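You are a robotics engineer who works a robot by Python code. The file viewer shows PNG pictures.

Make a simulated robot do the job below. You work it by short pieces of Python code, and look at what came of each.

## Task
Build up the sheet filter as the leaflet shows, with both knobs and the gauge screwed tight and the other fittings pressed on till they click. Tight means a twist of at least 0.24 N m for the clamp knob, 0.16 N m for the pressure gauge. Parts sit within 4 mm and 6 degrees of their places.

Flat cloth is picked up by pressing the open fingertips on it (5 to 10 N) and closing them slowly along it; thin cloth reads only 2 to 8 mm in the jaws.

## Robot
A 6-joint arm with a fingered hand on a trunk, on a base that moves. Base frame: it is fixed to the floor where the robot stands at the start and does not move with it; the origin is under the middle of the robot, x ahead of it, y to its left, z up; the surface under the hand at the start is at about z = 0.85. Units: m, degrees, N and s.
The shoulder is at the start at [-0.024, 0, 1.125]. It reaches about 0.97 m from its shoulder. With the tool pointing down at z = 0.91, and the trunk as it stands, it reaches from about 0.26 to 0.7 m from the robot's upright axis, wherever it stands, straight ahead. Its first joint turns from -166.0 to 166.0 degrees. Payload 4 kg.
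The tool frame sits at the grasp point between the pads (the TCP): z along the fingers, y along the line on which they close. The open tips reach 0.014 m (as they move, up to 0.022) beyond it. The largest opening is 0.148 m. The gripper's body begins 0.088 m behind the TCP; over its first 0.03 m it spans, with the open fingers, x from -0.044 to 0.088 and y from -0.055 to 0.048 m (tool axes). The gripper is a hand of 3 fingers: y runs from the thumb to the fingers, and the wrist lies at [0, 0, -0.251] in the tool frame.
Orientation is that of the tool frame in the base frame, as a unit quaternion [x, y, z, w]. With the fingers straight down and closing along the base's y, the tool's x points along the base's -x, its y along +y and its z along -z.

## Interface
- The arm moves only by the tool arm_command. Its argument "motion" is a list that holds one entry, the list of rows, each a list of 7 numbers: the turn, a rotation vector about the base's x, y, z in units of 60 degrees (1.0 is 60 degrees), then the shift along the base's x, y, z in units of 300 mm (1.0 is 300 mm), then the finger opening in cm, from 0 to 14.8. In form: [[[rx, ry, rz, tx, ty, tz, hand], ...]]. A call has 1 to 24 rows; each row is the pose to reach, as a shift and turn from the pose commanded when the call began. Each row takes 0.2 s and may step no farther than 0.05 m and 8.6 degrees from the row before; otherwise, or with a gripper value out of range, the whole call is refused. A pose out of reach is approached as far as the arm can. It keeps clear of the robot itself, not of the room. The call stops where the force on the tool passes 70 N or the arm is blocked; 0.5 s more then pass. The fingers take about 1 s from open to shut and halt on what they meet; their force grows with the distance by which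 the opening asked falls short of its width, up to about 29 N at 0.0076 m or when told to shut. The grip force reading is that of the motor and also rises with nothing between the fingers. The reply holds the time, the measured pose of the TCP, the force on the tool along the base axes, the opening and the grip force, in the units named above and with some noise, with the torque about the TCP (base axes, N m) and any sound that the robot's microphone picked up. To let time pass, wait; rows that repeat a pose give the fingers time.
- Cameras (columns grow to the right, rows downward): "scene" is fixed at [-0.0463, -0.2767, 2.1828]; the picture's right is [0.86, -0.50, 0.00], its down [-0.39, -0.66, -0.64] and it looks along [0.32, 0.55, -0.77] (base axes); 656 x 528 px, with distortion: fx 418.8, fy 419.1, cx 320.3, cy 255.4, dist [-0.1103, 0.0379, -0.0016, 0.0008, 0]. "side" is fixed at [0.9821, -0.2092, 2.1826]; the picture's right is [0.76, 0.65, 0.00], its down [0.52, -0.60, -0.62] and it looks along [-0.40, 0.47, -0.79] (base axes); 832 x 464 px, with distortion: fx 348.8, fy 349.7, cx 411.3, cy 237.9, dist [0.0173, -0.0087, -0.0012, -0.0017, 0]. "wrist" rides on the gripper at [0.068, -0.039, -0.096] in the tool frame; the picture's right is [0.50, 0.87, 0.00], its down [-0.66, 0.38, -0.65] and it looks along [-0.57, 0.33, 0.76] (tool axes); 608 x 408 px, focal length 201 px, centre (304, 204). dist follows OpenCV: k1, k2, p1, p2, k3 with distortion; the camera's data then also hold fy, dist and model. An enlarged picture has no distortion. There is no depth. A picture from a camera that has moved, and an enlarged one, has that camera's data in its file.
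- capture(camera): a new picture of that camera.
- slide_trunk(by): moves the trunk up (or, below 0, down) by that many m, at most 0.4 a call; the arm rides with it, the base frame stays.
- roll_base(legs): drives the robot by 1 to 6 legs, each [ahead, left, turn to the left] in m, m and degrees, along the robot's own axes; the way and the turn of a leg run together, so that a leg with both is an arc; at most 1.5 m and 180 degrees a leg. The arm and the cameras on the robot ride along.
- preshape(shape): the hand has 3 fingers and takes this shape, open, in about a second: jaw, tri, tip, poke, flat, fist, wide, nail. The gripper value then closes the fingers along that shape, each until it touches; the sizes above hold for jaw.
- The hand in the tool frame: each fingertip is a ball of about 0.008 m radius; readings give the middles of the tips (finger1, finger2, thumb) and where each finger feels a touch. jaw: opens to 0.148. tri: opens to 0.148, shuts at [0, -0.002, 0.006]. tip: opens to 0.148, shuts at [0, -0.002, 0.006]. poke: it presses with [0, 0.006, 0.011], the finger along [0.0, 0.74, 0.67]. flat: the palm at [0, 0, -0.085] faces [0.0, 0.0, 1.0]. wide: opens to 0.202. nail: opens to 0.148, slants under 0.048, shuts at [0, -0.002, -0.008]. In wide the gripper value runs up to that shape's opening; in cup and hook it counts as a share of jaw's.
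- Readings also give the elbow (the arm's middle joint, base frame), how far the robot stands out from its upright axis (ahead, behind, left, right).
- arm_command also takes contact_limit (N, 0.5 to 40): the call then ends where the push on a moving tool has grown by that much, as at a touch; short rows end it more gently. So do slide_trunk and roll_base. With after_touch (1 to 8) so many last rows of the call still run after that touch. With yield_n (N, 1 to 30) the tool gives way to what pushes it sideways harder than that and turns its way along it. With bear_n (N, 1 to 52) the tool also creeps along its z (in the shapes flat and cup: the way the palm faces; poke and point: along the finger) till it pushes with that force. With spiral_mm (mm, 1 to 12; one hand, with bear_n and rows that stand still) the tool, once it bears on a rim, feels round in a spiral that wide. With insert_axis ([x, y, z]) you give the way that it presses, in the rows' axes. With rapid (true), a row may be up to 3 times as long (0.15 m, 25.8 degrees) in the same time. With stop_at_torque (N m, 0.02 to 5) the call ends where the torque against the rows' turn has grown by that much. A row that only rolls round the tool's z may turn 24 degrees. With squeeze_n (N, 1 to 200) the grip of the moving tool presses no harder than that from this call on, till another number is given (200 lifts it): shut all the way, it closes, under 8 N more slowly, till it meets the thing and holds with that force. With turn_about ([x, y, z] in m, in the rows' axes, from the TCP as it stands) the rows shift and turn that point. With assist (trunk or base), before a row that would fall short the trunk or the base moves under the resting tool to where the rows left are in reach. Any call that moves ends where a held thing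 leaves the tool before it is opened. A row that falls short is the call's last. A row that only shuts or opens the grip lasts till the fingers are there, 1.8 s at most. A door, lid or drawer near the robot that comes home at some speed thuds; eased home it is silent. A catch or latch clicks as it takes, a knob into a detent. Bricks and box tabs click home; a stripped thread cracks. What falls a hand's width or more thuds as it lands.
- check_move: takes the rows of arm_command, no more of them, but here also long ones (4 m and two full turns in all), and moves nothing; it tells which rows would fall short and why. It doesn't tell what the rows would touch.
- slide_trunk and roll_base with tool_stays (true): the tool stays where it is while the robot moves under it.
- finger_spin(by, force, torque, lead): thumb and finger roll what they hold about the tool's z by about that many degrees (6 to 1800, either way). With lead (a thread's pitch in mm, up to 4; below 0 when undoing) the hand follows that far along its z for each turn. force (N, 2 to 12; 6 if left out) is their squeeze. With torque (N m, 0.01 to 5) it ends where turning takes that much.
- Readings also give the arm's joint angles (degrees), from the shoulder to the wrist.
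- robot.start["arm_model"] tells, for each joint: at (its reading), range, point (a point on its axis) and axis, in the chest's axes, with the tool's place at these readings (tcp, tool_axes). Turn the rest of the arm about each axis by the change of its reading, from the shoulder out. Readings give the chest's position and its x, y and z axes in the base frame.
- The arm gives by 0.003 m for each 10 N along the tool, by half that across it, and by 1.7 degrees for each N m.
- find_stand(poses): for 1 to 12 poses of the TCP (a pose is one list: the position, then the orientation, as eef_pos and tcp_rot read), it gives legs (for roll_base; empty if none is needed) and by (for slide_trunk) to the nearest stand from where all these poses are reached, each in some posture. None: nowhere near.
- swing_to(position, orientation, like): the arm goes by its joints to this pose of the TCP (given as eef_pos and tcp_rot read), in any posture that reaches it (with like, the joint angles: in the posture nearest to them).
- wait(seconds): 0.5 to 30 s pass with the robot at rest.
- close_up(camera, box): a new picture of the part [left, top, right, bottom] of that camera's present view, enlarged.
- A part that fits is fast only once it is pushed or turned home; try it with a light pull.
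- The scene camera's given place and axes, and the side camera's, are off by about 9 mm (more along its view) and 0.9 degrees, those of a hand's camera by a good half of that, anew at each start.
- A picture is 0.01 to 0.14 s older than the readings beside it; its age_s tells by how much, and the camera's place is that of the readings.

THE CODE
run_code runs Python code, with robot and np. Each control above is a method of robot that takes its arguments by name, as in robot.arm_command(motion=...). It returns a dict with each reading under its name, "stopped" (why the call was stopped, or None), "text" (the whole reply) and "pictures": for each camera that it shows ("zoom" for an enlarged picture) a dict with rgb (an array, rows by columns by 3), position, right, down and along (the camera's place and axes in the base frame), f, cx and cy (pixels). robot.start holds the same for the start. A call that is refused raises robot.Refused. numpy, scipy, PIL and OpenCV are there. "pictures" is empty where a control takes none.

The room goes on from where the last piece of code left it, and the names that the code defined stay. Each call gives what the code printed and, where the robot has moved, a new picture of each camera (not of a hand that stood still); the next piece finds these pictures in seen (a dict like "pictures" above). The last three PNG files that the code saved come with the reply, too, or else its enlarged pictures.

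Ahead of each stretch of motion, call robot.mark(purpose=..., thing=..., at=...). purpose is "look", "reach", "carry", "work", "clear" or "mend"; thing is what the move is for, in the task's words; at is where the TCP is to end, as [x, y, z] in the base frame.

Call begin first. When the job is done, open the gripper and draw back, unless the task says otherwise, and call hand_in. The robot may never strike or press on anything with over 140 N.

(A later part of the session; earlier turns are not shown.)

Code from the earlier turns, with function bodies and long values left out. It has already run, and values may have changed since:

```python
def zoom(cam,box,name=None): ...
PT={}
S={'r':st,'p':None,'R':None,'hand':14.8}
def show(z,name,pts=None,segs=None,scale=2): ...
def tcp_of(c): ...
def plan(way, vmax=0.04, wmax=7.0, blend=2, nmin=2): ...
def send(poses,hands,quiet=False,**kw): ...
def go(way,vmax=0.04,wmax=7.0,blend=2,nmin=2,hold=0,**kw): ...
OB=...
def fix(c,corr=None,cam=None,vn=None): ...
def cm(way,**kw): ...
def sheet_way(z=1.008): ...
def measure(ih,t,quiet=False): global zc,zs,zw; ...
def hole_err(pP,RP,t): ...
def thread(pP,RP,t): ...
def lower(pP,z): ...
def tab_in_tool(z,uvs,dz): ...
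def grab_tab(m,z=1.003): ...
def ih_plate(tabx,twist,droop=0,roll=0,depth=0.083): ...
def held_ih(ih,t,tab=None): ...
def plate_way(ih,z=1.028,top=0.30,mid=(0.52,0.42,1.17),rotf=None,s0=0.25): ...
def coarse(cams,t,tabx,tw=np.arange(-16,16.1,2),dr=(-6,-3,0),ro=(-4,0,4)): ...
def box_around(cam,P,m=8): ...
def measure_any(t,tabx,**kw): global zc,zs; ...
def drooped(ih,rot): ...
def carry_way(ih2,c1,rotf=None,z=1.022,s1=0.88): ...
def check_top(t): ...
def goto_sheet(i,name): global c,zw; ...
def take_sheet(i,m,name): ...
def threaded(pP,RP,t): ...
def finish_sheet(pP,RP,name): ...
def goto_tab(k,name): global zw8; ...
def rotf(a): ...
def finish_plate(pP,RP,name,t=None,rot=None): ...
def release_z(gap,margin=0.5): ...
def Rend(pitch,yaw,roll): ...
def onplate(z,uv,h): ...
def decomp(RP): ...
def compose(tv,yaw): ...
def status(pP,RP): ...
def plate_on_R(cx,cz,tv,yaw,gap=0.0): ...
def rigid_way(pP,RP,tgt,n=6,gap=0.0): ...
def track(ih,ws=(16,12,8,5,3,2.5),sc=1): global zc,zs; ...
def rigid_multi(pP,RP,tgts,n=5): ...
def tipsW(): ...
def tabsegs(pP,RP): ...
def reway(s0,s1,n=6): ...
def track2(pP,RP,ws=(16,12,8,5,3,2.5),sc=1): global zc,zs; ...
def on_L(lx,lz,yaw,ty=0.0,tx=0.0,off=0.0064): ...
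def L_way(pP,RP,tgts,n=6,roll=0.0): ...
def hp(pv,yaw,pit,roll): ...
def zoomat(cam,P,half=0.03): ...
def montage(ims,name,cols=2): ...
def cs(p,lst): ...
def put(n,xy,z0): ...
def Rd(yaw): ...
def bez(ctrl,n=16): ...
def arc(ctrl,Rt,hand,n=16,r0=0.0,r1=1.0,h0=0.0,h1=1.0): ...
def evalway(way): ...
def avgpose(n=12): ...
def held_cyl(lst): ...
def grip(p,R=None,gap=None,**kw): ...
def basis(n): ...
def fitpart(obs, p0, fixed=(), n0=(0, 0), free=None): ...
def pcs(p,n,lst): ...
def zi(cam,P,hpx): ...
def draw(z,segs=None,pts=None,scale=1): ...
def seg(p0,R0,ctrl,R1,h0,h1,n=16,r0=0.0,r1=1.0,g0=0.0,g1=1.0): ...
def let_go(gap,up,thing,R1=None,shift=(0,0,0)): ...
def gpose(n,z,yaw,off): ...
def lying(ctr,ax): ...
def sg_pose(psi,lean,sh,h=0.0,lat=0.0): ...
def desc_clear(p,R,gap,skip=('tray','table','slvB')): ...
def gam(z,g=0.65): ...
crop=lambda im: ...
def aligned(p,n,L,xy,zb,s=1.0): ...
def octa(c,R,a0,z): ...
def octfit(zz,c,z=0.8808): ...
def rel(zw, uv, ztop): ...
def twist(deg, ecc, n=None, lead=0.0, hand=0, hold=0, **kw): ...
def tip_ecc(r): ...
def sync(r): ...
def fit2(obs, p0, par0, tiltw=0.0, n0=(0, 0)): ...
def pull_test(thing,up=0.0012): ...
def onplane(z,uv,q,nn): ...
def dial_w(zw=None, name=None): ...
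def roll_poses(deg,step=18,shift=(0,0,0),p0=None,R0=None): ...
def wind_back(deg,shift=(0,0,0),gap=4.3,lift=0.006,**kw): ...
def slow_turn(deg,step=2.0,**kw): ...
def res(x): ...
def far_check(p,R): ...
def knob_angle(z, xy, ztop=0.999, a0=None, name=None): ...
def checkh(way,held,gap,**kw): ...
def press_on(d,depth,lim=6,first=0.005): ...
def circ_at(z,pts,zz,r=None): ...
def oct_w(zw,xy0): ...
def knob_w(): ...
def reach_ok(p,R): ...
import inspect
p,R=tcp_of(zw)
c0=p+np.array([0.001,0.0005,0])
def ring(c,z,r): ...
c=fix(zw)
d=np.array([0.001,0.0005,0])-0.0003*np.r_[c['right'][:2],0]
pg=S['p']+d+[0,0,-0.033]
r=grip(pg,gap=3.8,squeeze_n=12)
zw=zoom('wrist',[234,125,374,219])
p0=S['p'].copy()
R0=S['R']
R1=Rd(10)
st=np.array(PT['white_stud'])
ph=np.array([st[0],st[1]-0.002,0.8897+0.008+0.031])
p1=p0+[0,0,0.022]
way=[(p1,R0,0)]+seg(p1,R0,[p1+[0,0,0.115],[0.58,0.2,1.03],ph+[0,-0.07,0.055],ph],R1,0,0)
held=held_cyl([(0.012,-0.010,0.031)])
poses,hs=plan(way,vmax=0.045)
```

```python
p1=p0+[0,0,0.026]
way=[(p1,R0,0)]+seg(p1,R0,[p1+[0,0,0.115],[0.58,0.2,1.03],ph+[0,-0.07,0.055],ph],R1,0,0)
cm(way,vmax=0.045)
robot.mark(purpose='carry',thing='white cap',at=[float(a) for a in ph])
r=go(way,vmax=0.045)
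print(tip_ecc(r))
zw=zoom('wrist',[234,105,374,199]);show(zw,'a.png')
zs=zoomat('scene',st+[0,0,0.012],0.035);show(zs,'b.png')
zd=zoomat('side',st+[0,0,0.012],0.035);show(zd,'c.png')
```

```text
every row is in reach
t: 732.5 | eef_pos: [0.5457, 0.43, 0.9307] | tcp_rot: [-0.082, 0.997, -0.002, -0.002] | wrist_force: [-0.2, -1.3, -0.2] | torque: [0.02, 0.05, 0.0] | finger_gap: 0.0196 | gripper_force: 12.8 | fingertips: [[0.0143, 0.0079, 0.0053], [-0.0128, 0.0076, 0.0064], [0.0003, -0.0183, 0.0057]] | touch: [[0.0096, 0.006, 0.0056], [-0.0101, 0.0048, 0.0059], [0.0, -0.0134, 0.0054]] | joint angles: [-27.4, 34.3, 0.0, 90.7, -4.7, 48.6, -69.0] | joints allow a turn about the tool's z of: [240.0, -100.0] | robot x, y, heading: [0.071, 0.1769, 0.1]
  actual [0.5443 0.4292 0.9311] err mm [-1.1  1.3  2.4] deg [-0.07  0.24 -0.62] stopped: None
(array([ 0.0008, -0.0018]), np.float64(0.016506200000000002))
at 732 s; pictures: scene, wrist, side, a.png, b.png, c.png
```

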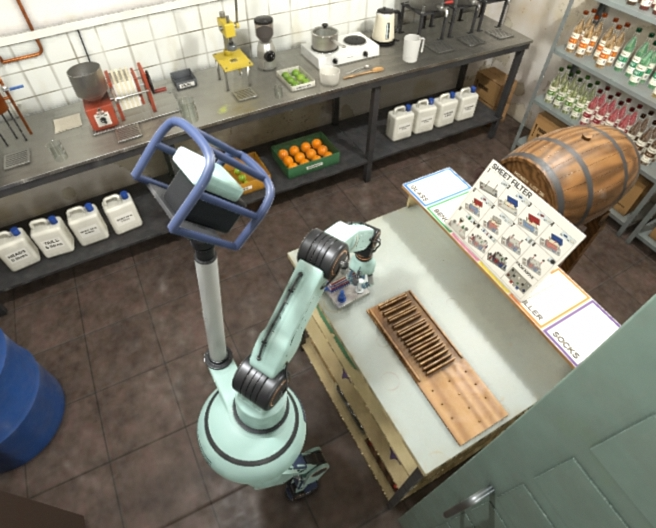

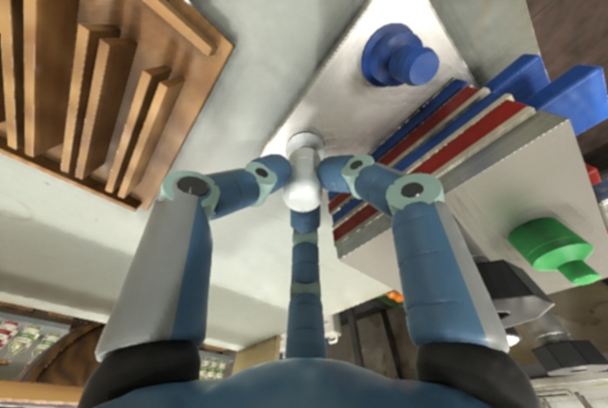

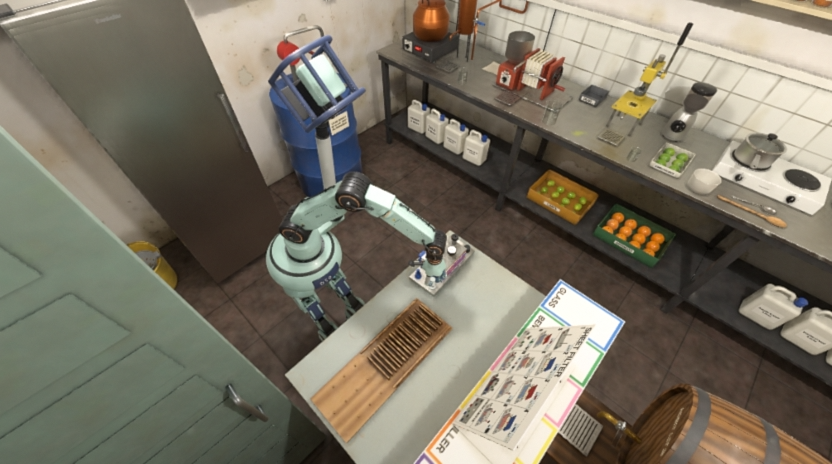

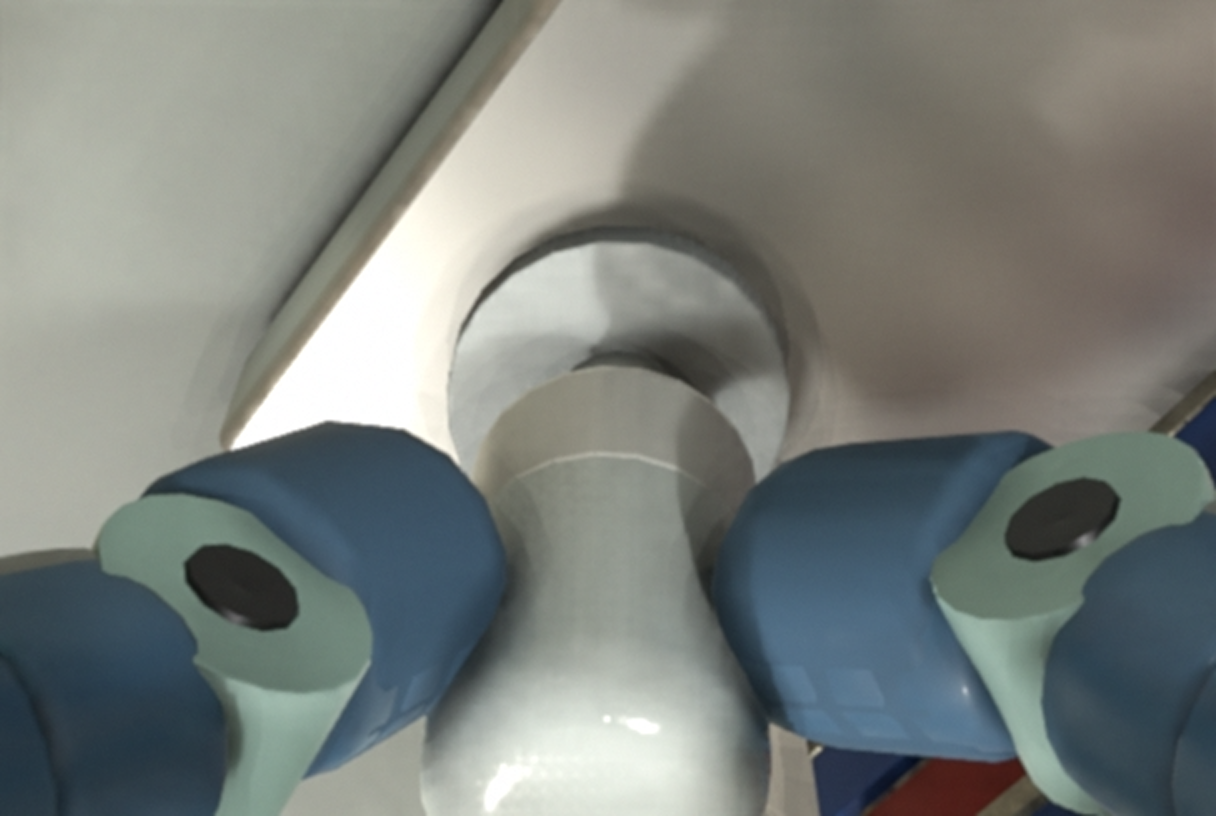

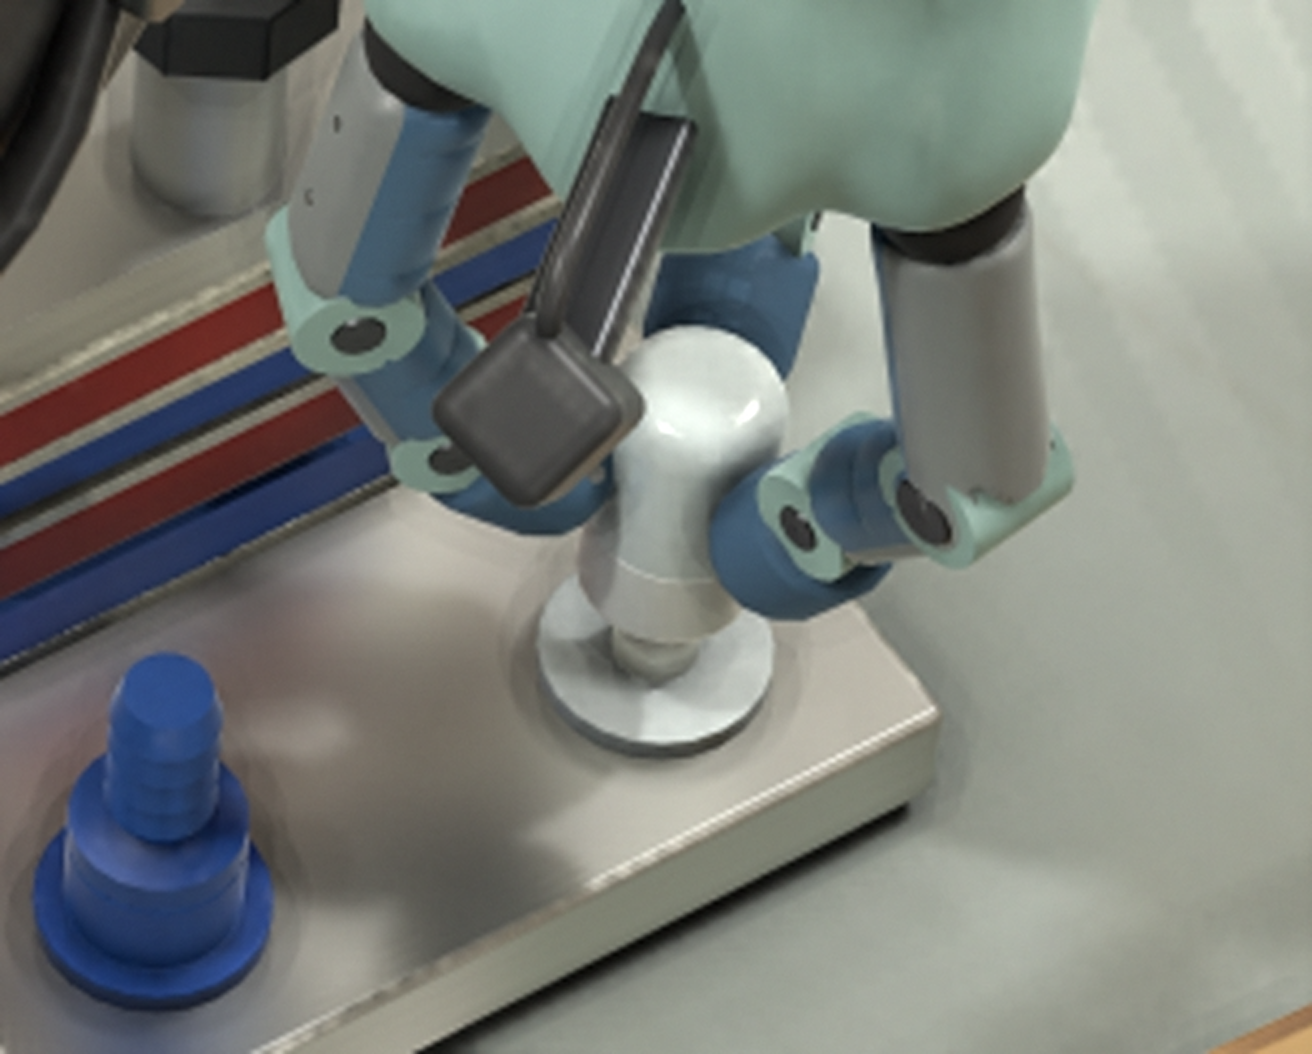

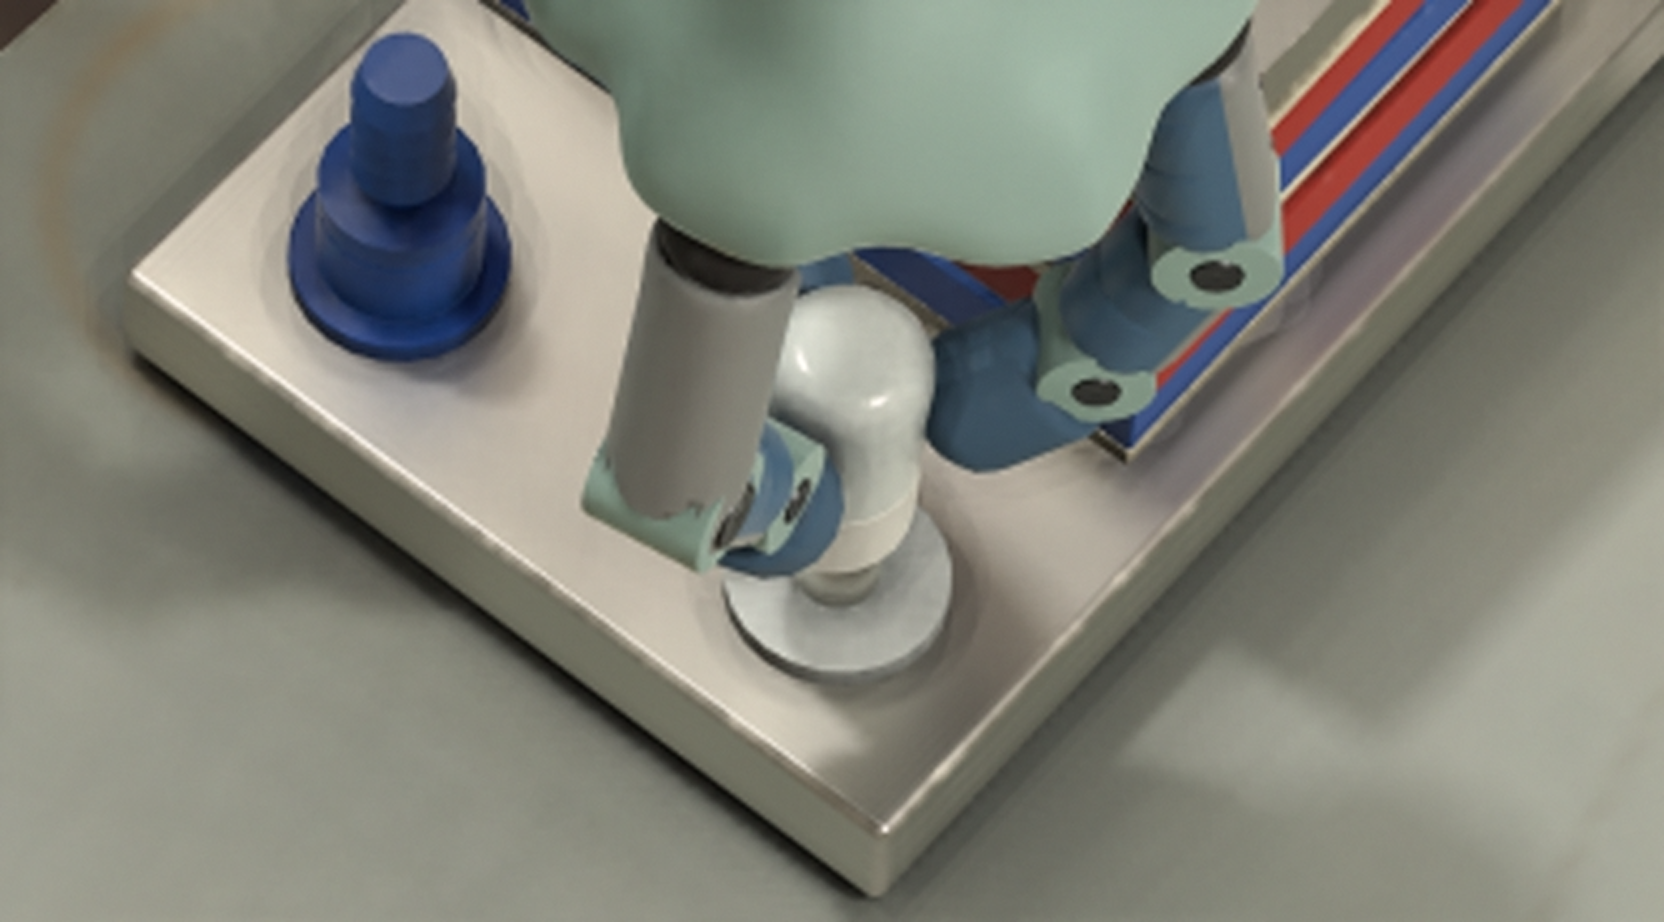

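```python
pt,Rt=tcp_of(zw);print('tcp',pt)
colw=[(449,400),(459,337),(500,278),(560,249),(620,240),(690,254),(755,298),(783,350),(789,400),(775,462),(465,468)]
capw=[(485,450),(500,415),(540,385),(580,369),(615,365),(660,373),(705,395),(738,432),(753,465)]
a=circ_at(zw,colw,0.8773);b=circ_at(zw,capw,pt[2]-0.0313);b2=circ_at(zw,capw,pt[2]-0.0313,0.0118)
print('wrist collar',a,'cap',b,b2,'d',(a[:2]-b2)*1e3)
cols=[(539,650),(552,700),(600,735),(655,744),(720,728),(765,685),(773,650),(555,595)]
cold=[(727,590),(745,635),(790,665),(840,673),(900,655),(940,615),(952,572),(940,532)]
pc,_,_=fit2([(zs,'circ',0,'r',cols),(zd,'circ',0,'r',cold)],np.array([st[0],st[1],0.8773]),{'r':0.0153},tiltw=1.0)
caps=[(580,575),(595,612),(625,633),(665,641),(710,633),(740,612)]
capd=[(815,572),(845,573),(880,563),(908,537),(918,510)]
pb,n,_=fit2([(zs,'circ',0,0.0118,caps),(zd,'circ',0,0.0118,capd),(zs,'sil',0,0.0118,[(788,410),(580,550)]),(zd,'sil',0,0.0118,[(934,370),(919,490)])],np.array([st[0],st[1],0.8998]),{},tiltw=0.003)
print('fixed d',(pc-pb)*1e3)
for z,cl,cp in((zs,cols,caps),(zd,cold,capd)):
    a=circ_at(z,cl,0.8773,0.0153);b=circ_at(z,cp,0.8998,0.0118);print(a,b,(a-b)*1e3)
```

```text
tcp [0.5443 0.4292 0.9311]
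wrist collar [0.5445 0.43   0.0159] cap [0.5423 0.4277 0.0115] [0.5426 0.4279] d [1.8499 2.1142]
p [0.5453 0.4296 0.8774] tilt deg [-0.  0.] {'r': np.float64(15.8)} res [-0.4  0.6  0.3 -0.3 -0.6 -0.1  0.2 -0.3 -0.3  0.5  0.3  0.  -0.4 -0.2  0.3  0.3 -0.   0.   0. ]
p [0.5444 0.4282 0.8982] tilt deg [ 1.3 -1.3] {} res [-0.3  0.3  0.3 -0.1 -0.3 -0.1 -0.  -0.1  0.   0.   0.1  0.1 -0.3  0.  -0.1  0.1 -0.1]
fixed d [  0.8732   1.3907 -20.8656]
[0.545  0.4293] [0.5437 0.4274] [1.2662 1.9876]
[0.5458 0.4293] [0.5451 0.4274] [0.7026 1.9803]
at 732 s; pictures: none, as the robot has not moved
```

```python
robot.mark(purpose='work',thing='white cap',at=[float(a) for a in S['p']+[0.001,0.0014,-0.021]])
r=press_on((0.001,0.0014),0.0225)
print(r['text'])
zw=zoom('wrist',[234,105,374,199]);show(zw,'a.png')
zs=zoomat('scene',st+[0,0,0.005],0.035);show(zs,'b.png')
zd=zoomat('side',st+[0,0,0.005],0.035);show(zd,'c.png')
```

```text
t: 734.1 | eef_pos: [0.5463, 0.4294, 0.921] | tcp_rot: [-0.082, 0.997, -0.001, -0.002] | wrist_force: [-0.5, 0.1, 2.3] | torque: [-0.03, -0.01, 0.0] | finger_gap: 0.0198 | gripper_force: 12.1 | fingertips: [[0.0143, 0.0079, 0.0053], [-0.0128, 0.0076, 0.0064], [-0.0003, -0.0182, 0.0056]] | touch: [[0.0096, 0.0039, 0.0056], [-0.0099, 0.0049, 0.006], [0.0008, -0.0143, 0.0062]] | joint angles: [-27.3, 35.1, 0.0, 91.0, -4.7, 47.4, -69.0] | joints allow a turn about the tool's z of: [240.0, -100.0] | robot x, y, heading: [0.071, 0.1769, 0.1] | stopped in row 6: the force on the tool changed by as much as was asked; the commanded pose now lies on the row's line, as far along as the tool got
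  actual [0.5448 0.4291 0.9213] err mm [-1.6 -0.2 15.1] deg [-0.14  0.13 -0.7 ] stopped: stopped in row 6: the force on the tool changed by as much as was asked; the commanded pose now lies on the row's line, as far along as the tool got
descended 9.7
t: 734.1
eef_pos: [0.5463, 0.4294, 0.921]
tcp_rot: [-0.082, 0.997, -0.001, -0.002]
wrist_force: [-0.5, 0.1, 2.3]
torque: [-0.03, -0.01, 0.0]
finger_gap: 0.0198
gripper_force: 12.1
shape: tip
fingertips: [[0.0143, 0.0079, 0.0053], [-0.0128, 0.0076, 0.0064], [-0.0003, -0.0182, 0.0056]]
touch: [[0.0096, 0.0039, 0.0056], [-0.0099, 0.0049, 0.006], [0.0008, -0.0143, 0.0062]]
joint angles: [-27.3, 35.1, 0.0, 91.0, -4.7, 47.4, -69.0]
elbow: [0.3045, 0.2936, 1.3803]
joints allow a turn about the tool's z of: [240.0, -100.0]
trunk travel left (down, up): [-0.275, 0.042]
robot x, y, heading: [0.071, 0.1769, 0.1]
stands out: [0.532, 0.278, 0.333, 0.26]
chest position: [0.0199, 0.1791, 1.1294]
chest axes: [[0.9912, 0.0, -0.1321], [0.0, 1.0, 0.0001], [0.1321, -0.0001, 0.9912]]
stopped in row 6: the force on the tool changed by as much as was asked; the commanded pose now lies on the row's line, as far along as the tool got
at 734 s; pictures: scene, wrist, side, a.png, b.png, c.png
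```

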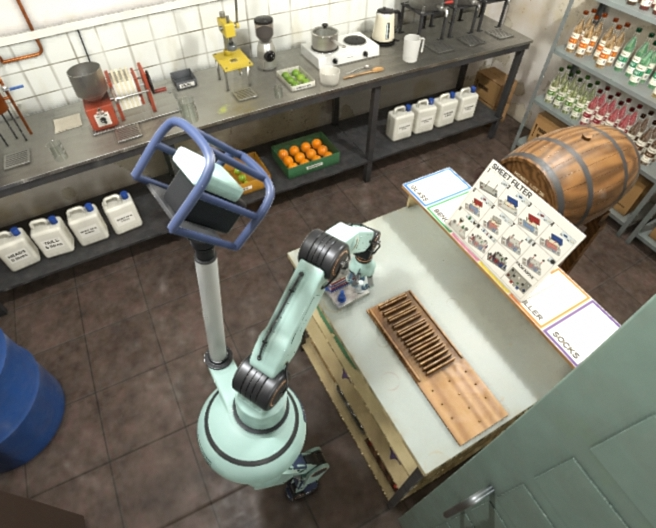

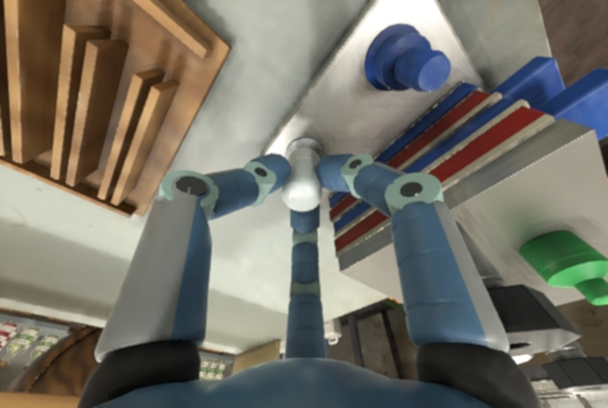

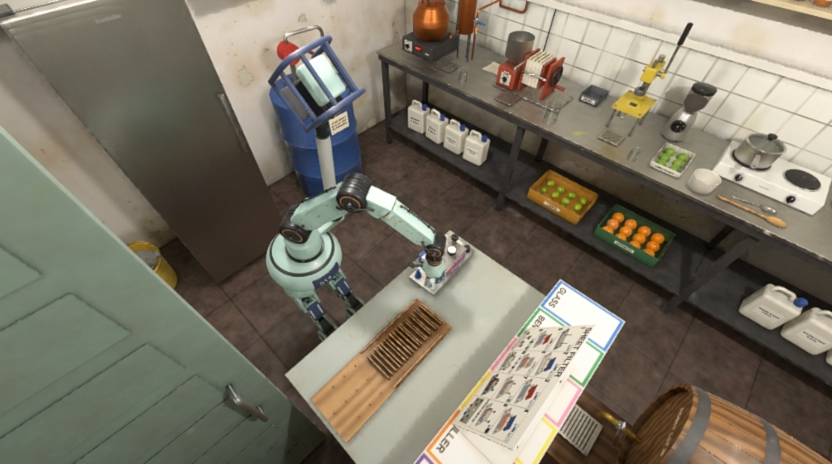

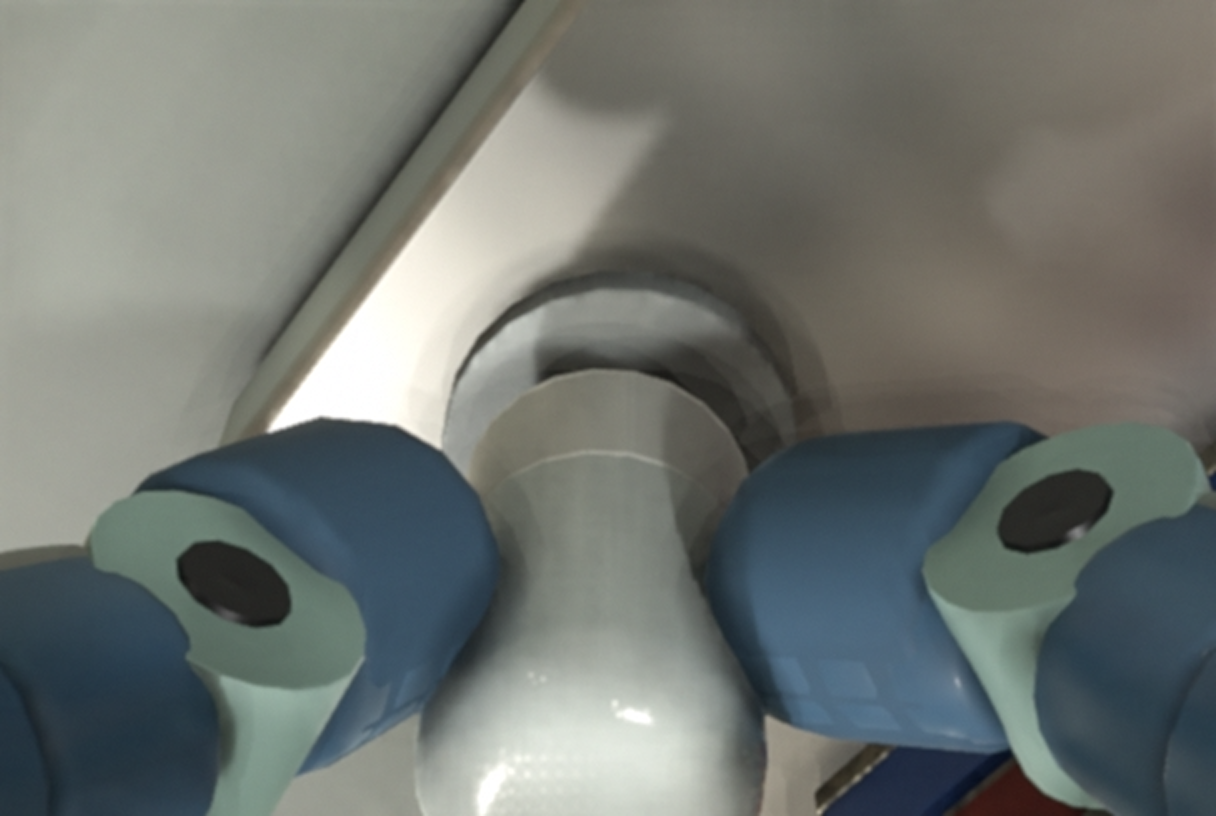

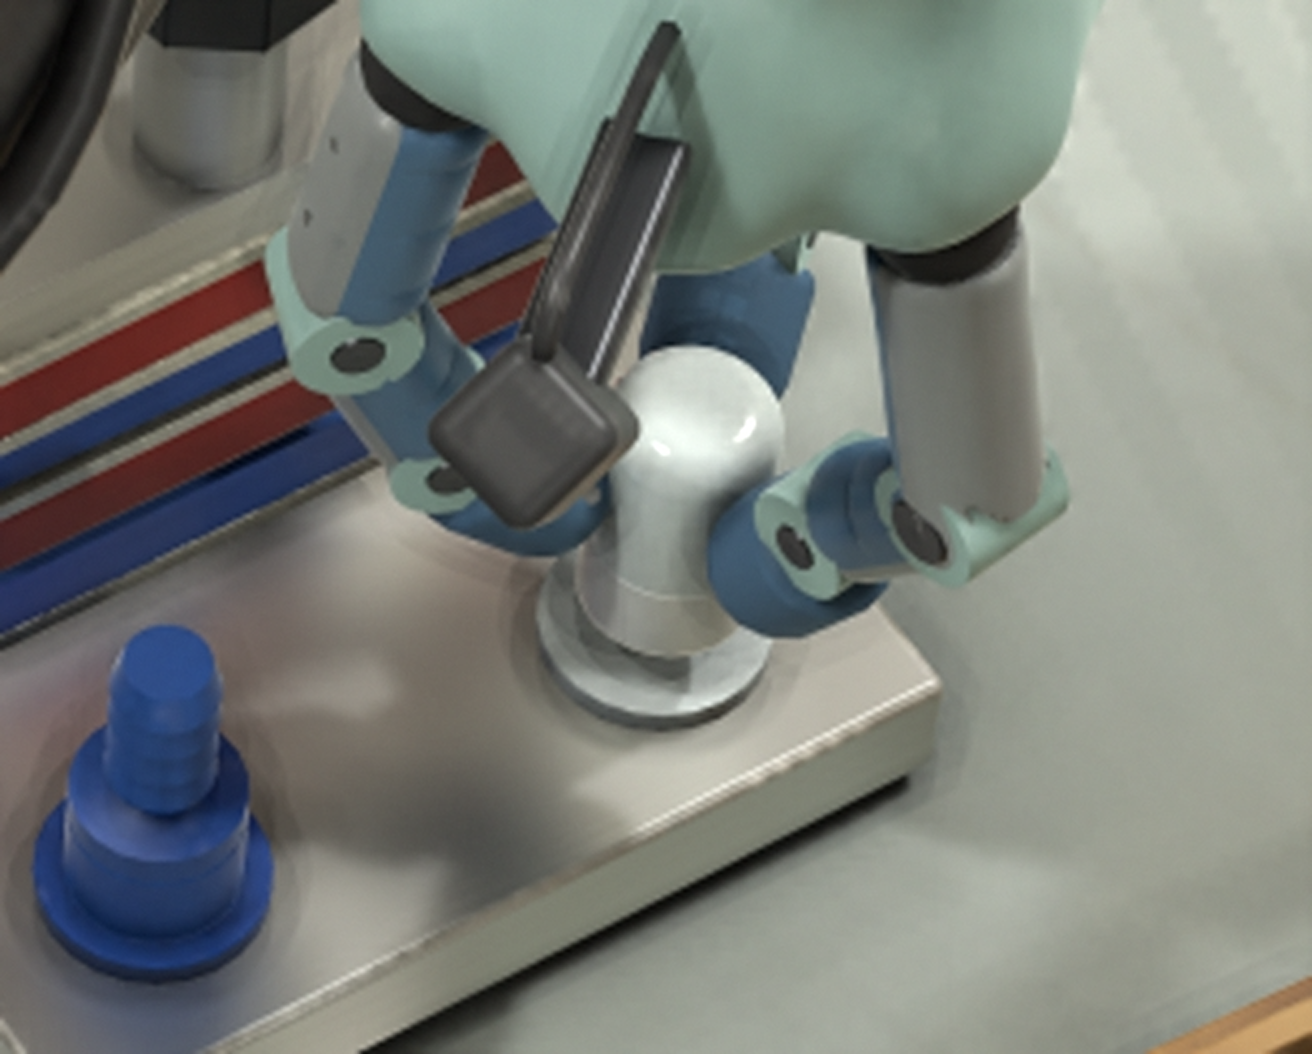

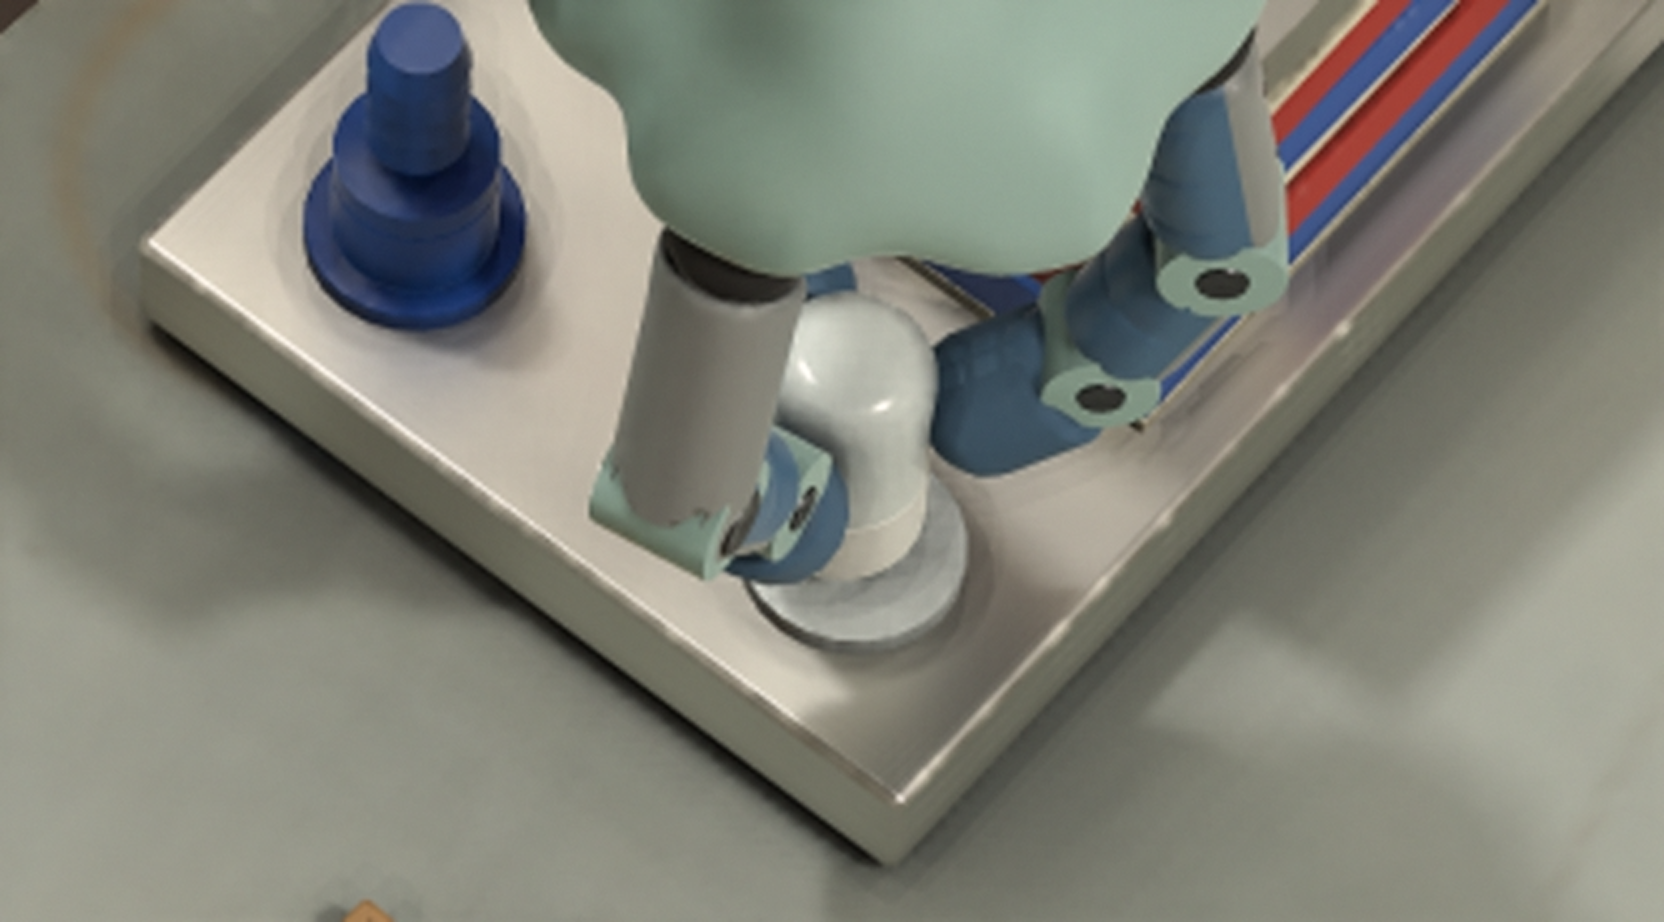

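```python
pt,Rt=tcp_of(zw);print('tcp',pt,'cmd',S['p'])
colw=[(443,440),(452,398),(485,343),(540,303),(620,287),(700,303),(750,340),(785,392),(795,430)]
capw=[(472,465),(490,425),(530,392),(570,374),(610,369),(655,377),(700,400),(735,437),(748,470)]
for zc in (0.889,0.890):
    a=circ_at(zw,colw,0.8773);b=circ_at(zw,capw,zc);b2=circ_at(zw,capw,zc,0.0118)
    print('wrist collar',a,'cap',b,b2,'d',(a[:2]-b2)*1e3,(a[:2]-b[:2])*1e3)
cols=[(537,622),(555,675),(600,706),(660,716),(720,700),(760,662),(770,640),(553,567)]
cold=[(748,582),(775,617),(815,637),(860,642),(915,625),(955,585),(968,545),(955,500)]
pc,_,_=fit2([(zs,'circ',0,'r',cols),(zd,'circ',0,'r',cold)],np.array([st[0],st[1],0.8773]),{'r':0.0153},tiltw=1.0)
caps=[(577,580),(590,620),(625,646),(665,655),(705,648),(738,628)]
capd=[(822,577),(850,579),(885,569),(912,548),(925,515)]
pb,n,_=fit2([(zs,'circ',0,0.0118,caps),(zd,'circ',0,0.0118,capd),(zs,'sil',0,0.0118,[(785,435),(577,570)]),(zd,'sil',0,0.0118,[(938,375),(925,500)])],np.array([st[0],st[1],0.89]),{},tiltw=0.003)
print('fixed d',(pc-pb)*1e3)
for z,cl,cp in((zs,cols,caps),(zd,cold,capd)):
    a=circ_at(z,cl,0.8773,0.0156);b=circ_at(z,cp,0.8895,0.0118);print(a,b,(a-b)*1e3)
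```

```text
tcp [0.5448 0.4291 0.9213] cmd [0.5448 0.4291 0.9213]
wrist collar [0.545  0.4299 0.0157] cap [0.544  0.4279 0.0118] [0.544  0.4279] d [0.9668 1.9583] [0.9645 1.9566]
wrist collar [0.545  0.4299 0.0157] cap [0.5436 0.4275 0.0117] [0.5436 0.4276] d [1.3096 2.2443] [1.3988 2.3121]
p [0.5452 0.4298 0.8773] tilt deg [-0. -0.] {'r': np.float64(15.8)} res [-0.3  0.4  0.1 -0.3 -0.5 -0.3  0.1 -0.3  0.1  0.5  0.3  0.1 -0.2 -0.2  0.3  0.3 -0.  -0.   0. ]
p [0.5444 0.4273 0.8899] tilt deg [ 1.  -1.8] {} res [-0.1  0.3  0.1 -0.1 -0.3  0.   0.   0.   0.   0.1  0.   0.1 -0.1 -0.  -0.2  0.1 -0.1]
fixed d [  0.8412   2.4934 -12.635 ]
[0.545  0.4297] [0.5445 0.4274] [0.5123 2.268 ]
[0.5455 0.4295] [0.5444 0.4273] [1.1066 2.2451]
at 734 s; pictures: none, as the robot has not moved
```

```python
p=S['p'].copy();R=S['R'];d=np.array([0.0009,0.0023,0])
robot.mark(purpose='work',thing='white cap',at=[float(a) for a in p+d-[0,0,0.0126]])
poses=[(p+d*0.6+[0,0,0.0007],R),(p+d+[0,0,0.0003],R),(p+d-[0,0,0.0015],R)]+[(p+d-[0,0,z],R) for z in (0.0045,0.008,0.0115,0.0145)]
z0=S['r']['eef_pos'][2]
r=send(poses,[0]*len(poses),contact_limit=7)
print('descended',round((z0-r['eef_pos'][2])*1e3,1));print([l for l in r['text'].split('\n') if 'snap' in l or 'sound' in l or 'heard' in l])
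zw=zoom('wrist',[234,105,374,199]);show(zw,'a.png')
zs=zoomat('scene',st+[0,0,0.005],0.035);show(zs,'b.png')
zd=zoomat('side',st+[0,0,0.005],0.035);show(zd,'c.png')
```

```text
t: 736.3 | eef_pos: [0.5467, 0.4324, 0.9106] | tcp_rot: [-0.082, 0.997, -0.001, -0.002] | wrist_force: [-2.6, 0.7, 1.7] | torque: [-0.01, 0.01, -0.01] | finger_gap: 0.0197 | gripper_force: 12.5 | fingertips: [[0.0143, 0.0079, 0.0053], [-0.0128, 0.0076, 0.0064], [0.0002, -0.0181, 0.0068]] | touch: [[0.0099, 0.0055, 0.0052], [-0.0096, 0.0043, 0.0055], [-0.0005, -0.0127, 0.0055]] | joint angles: [-27.4, 36.5, 0.0, 90.6, -4.8, 46.4, -68.8] | joints allow a turn about the tool's z of: [240.0, -100.0] | robot x, y, heading: [0.071, 0.1769, 0.1] | heard: snap | stopped in row 7: the force on the tool changed by as much as was asked; the commanded pose now lies on the row's line, as far along as the tool got
  actual [0.546  0.4314 0.91  ] err mm [ 0.3 -0.   3.2] deg [ 0.06 -0.02 -0.01] stopped: stopped in row 7: the force on the tool changed by as much as was asked; the commanded pose now lies on the row's line, as far along as the tool got
descended 10.4
['heard: snap']
at 736 s; pictures: scene, wrist, side, a.png, b.png, c.png
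```

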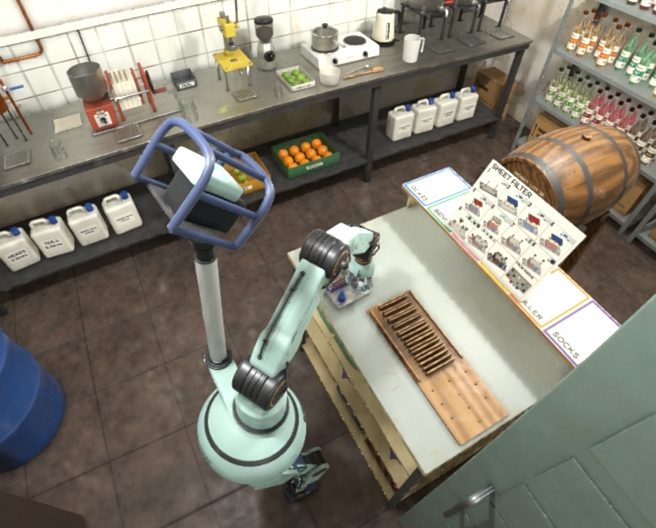

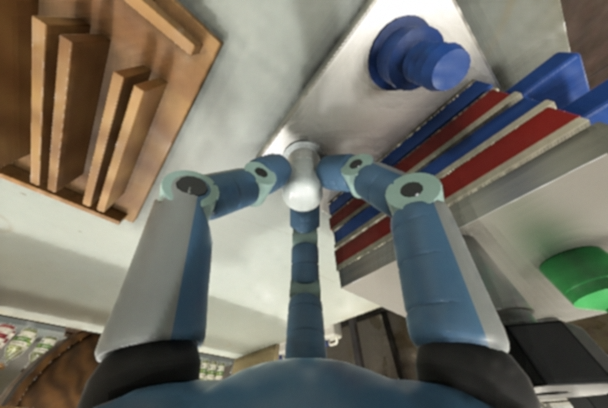

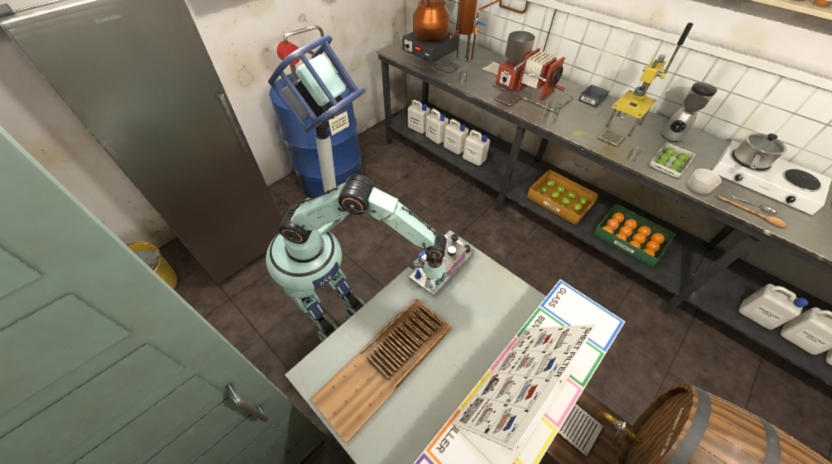

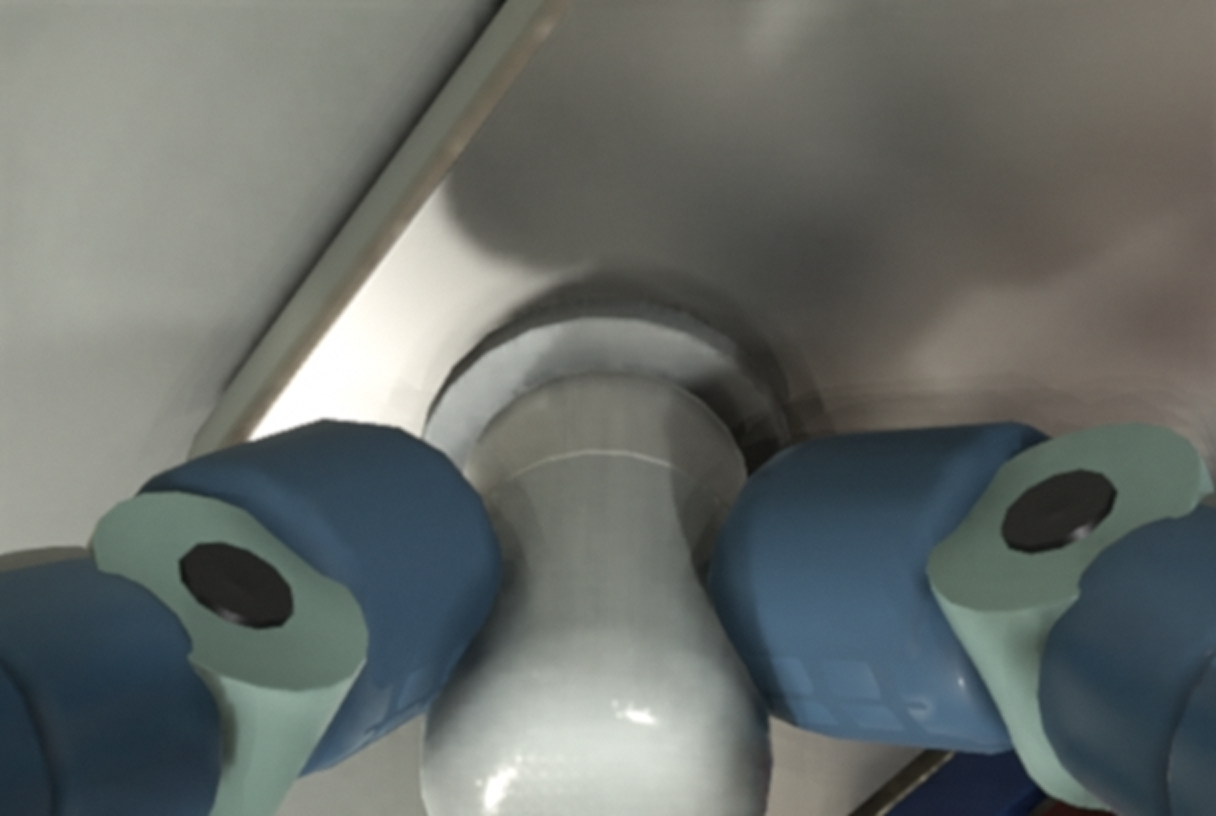

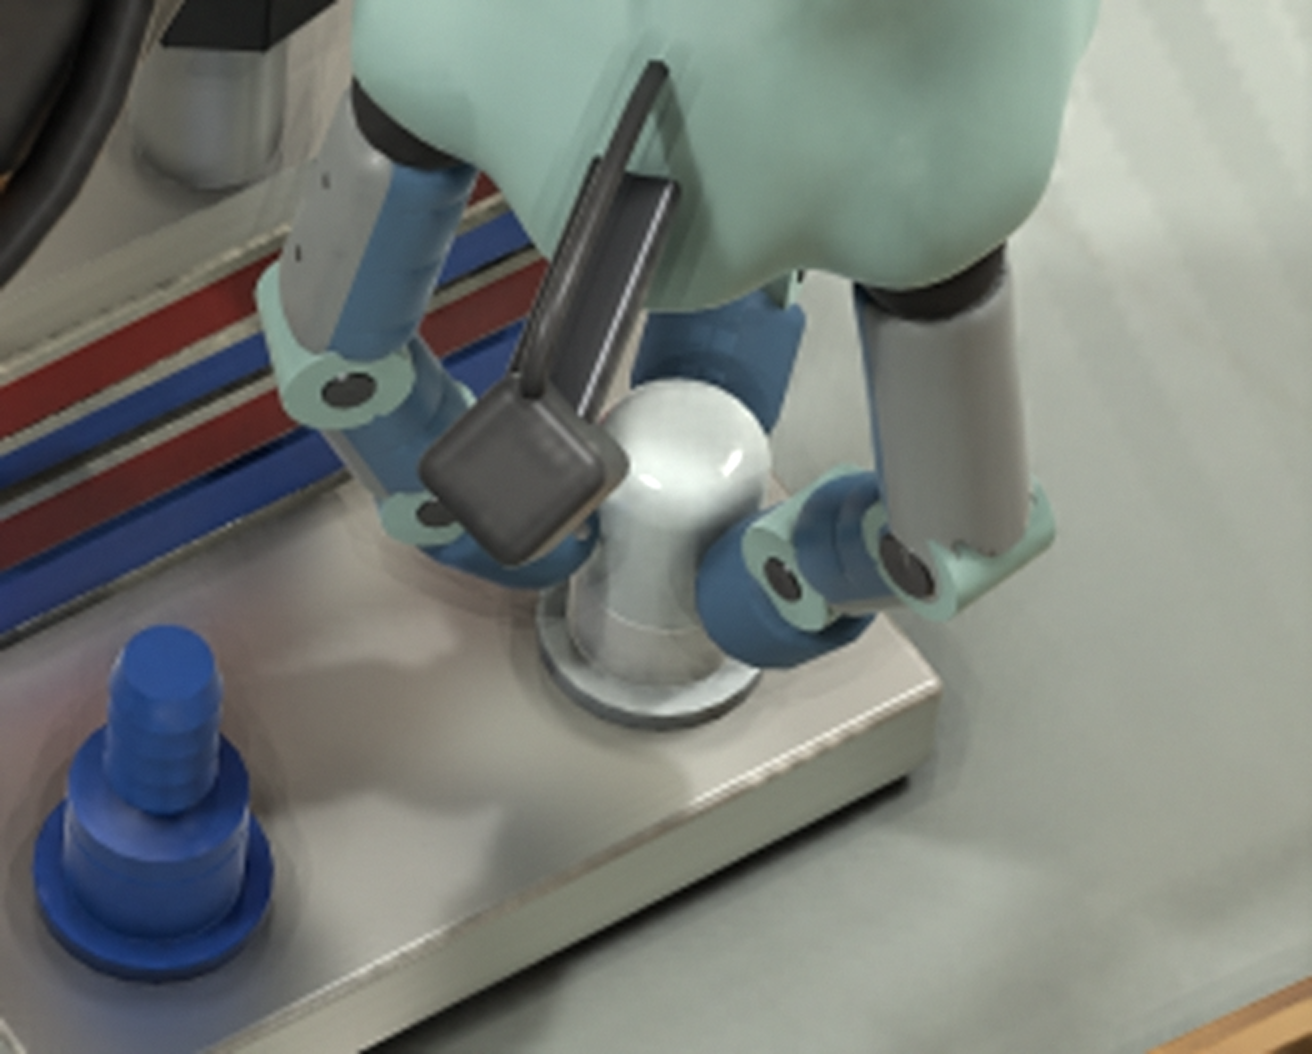

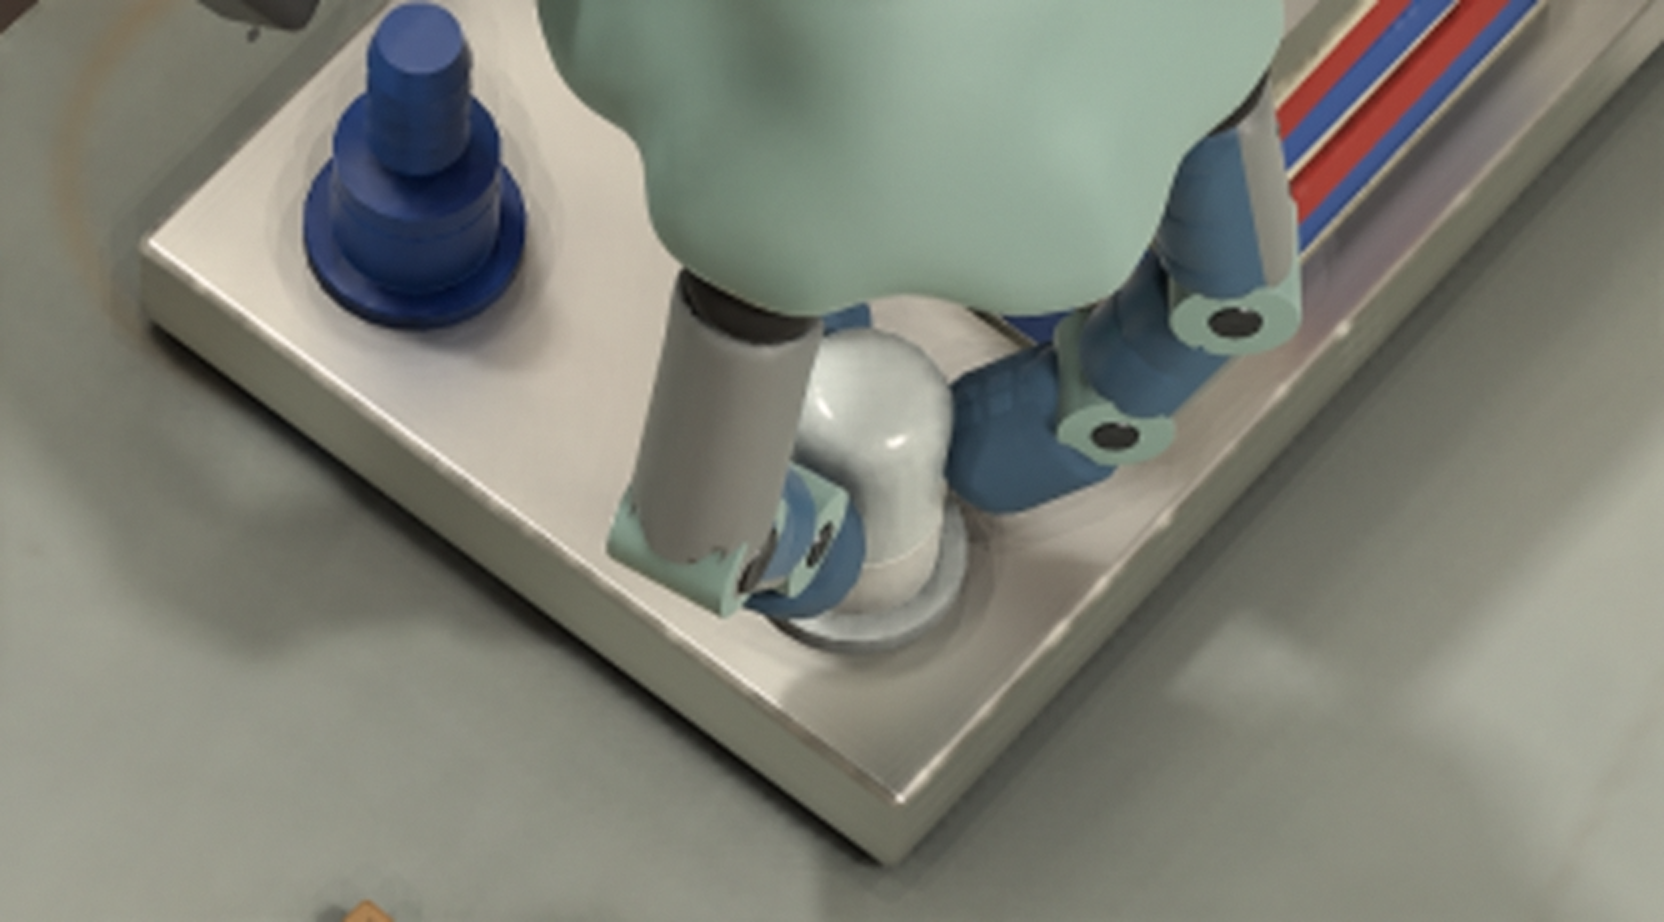

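```python
r=pull_test('white cap',0.0025)
print([l for l in r['text'].split('\n') if 'heard' in l or 'force' in l])
zw=zoom('wrist',[234,105,374,199]);show(zw,'a.png')
```

```text
t: 737.3 | eef_pos: [0.5465, 0.4324, 0.9111] | tcp_rot: [-0.082, 0.997, -0.002, -0.003] | wrist_force: [-2.0, 1.7, -4.3] | mean force: [-2.46, 1.78, -4.49] | torque: [0.01, -0.04, 0.01] | finger_gap: 0.0199 | gripper_force: 12.1 | fingertips: [[0.0143, 0.0079, 0.0053], [-0.0128, 0.0076, 0.0064], [0.0002, -0.0181, 0.0068]] | touch: [[0.0102, 0.0055, 0.0049], [-0.0103, 0.0051, 0.0062], [-0.0007, -0.014, 0.0056]] | joint angles: [-27.5, 36.4, 0.0, 90.7, -4.8, 46.6, -68.8] | joints allow a turn about the tool's z of: [240.0, -100.0] | robot x, y, heading: [0.071, 0.1769, 0.1]
  actual [0.5461 0.4333 0.9107] err mm [ 0.1  1.9 -1.8] deg [0.05 0.17 0.09] stopped: None
['wrist_force: [-2.0, 1.7, -4.3]', 'mean force: [-2.46, 1.78, -4.49]', 'gripper_force: 12.1']
at 737 s; pictures: scene, wrist, side, a.png
```

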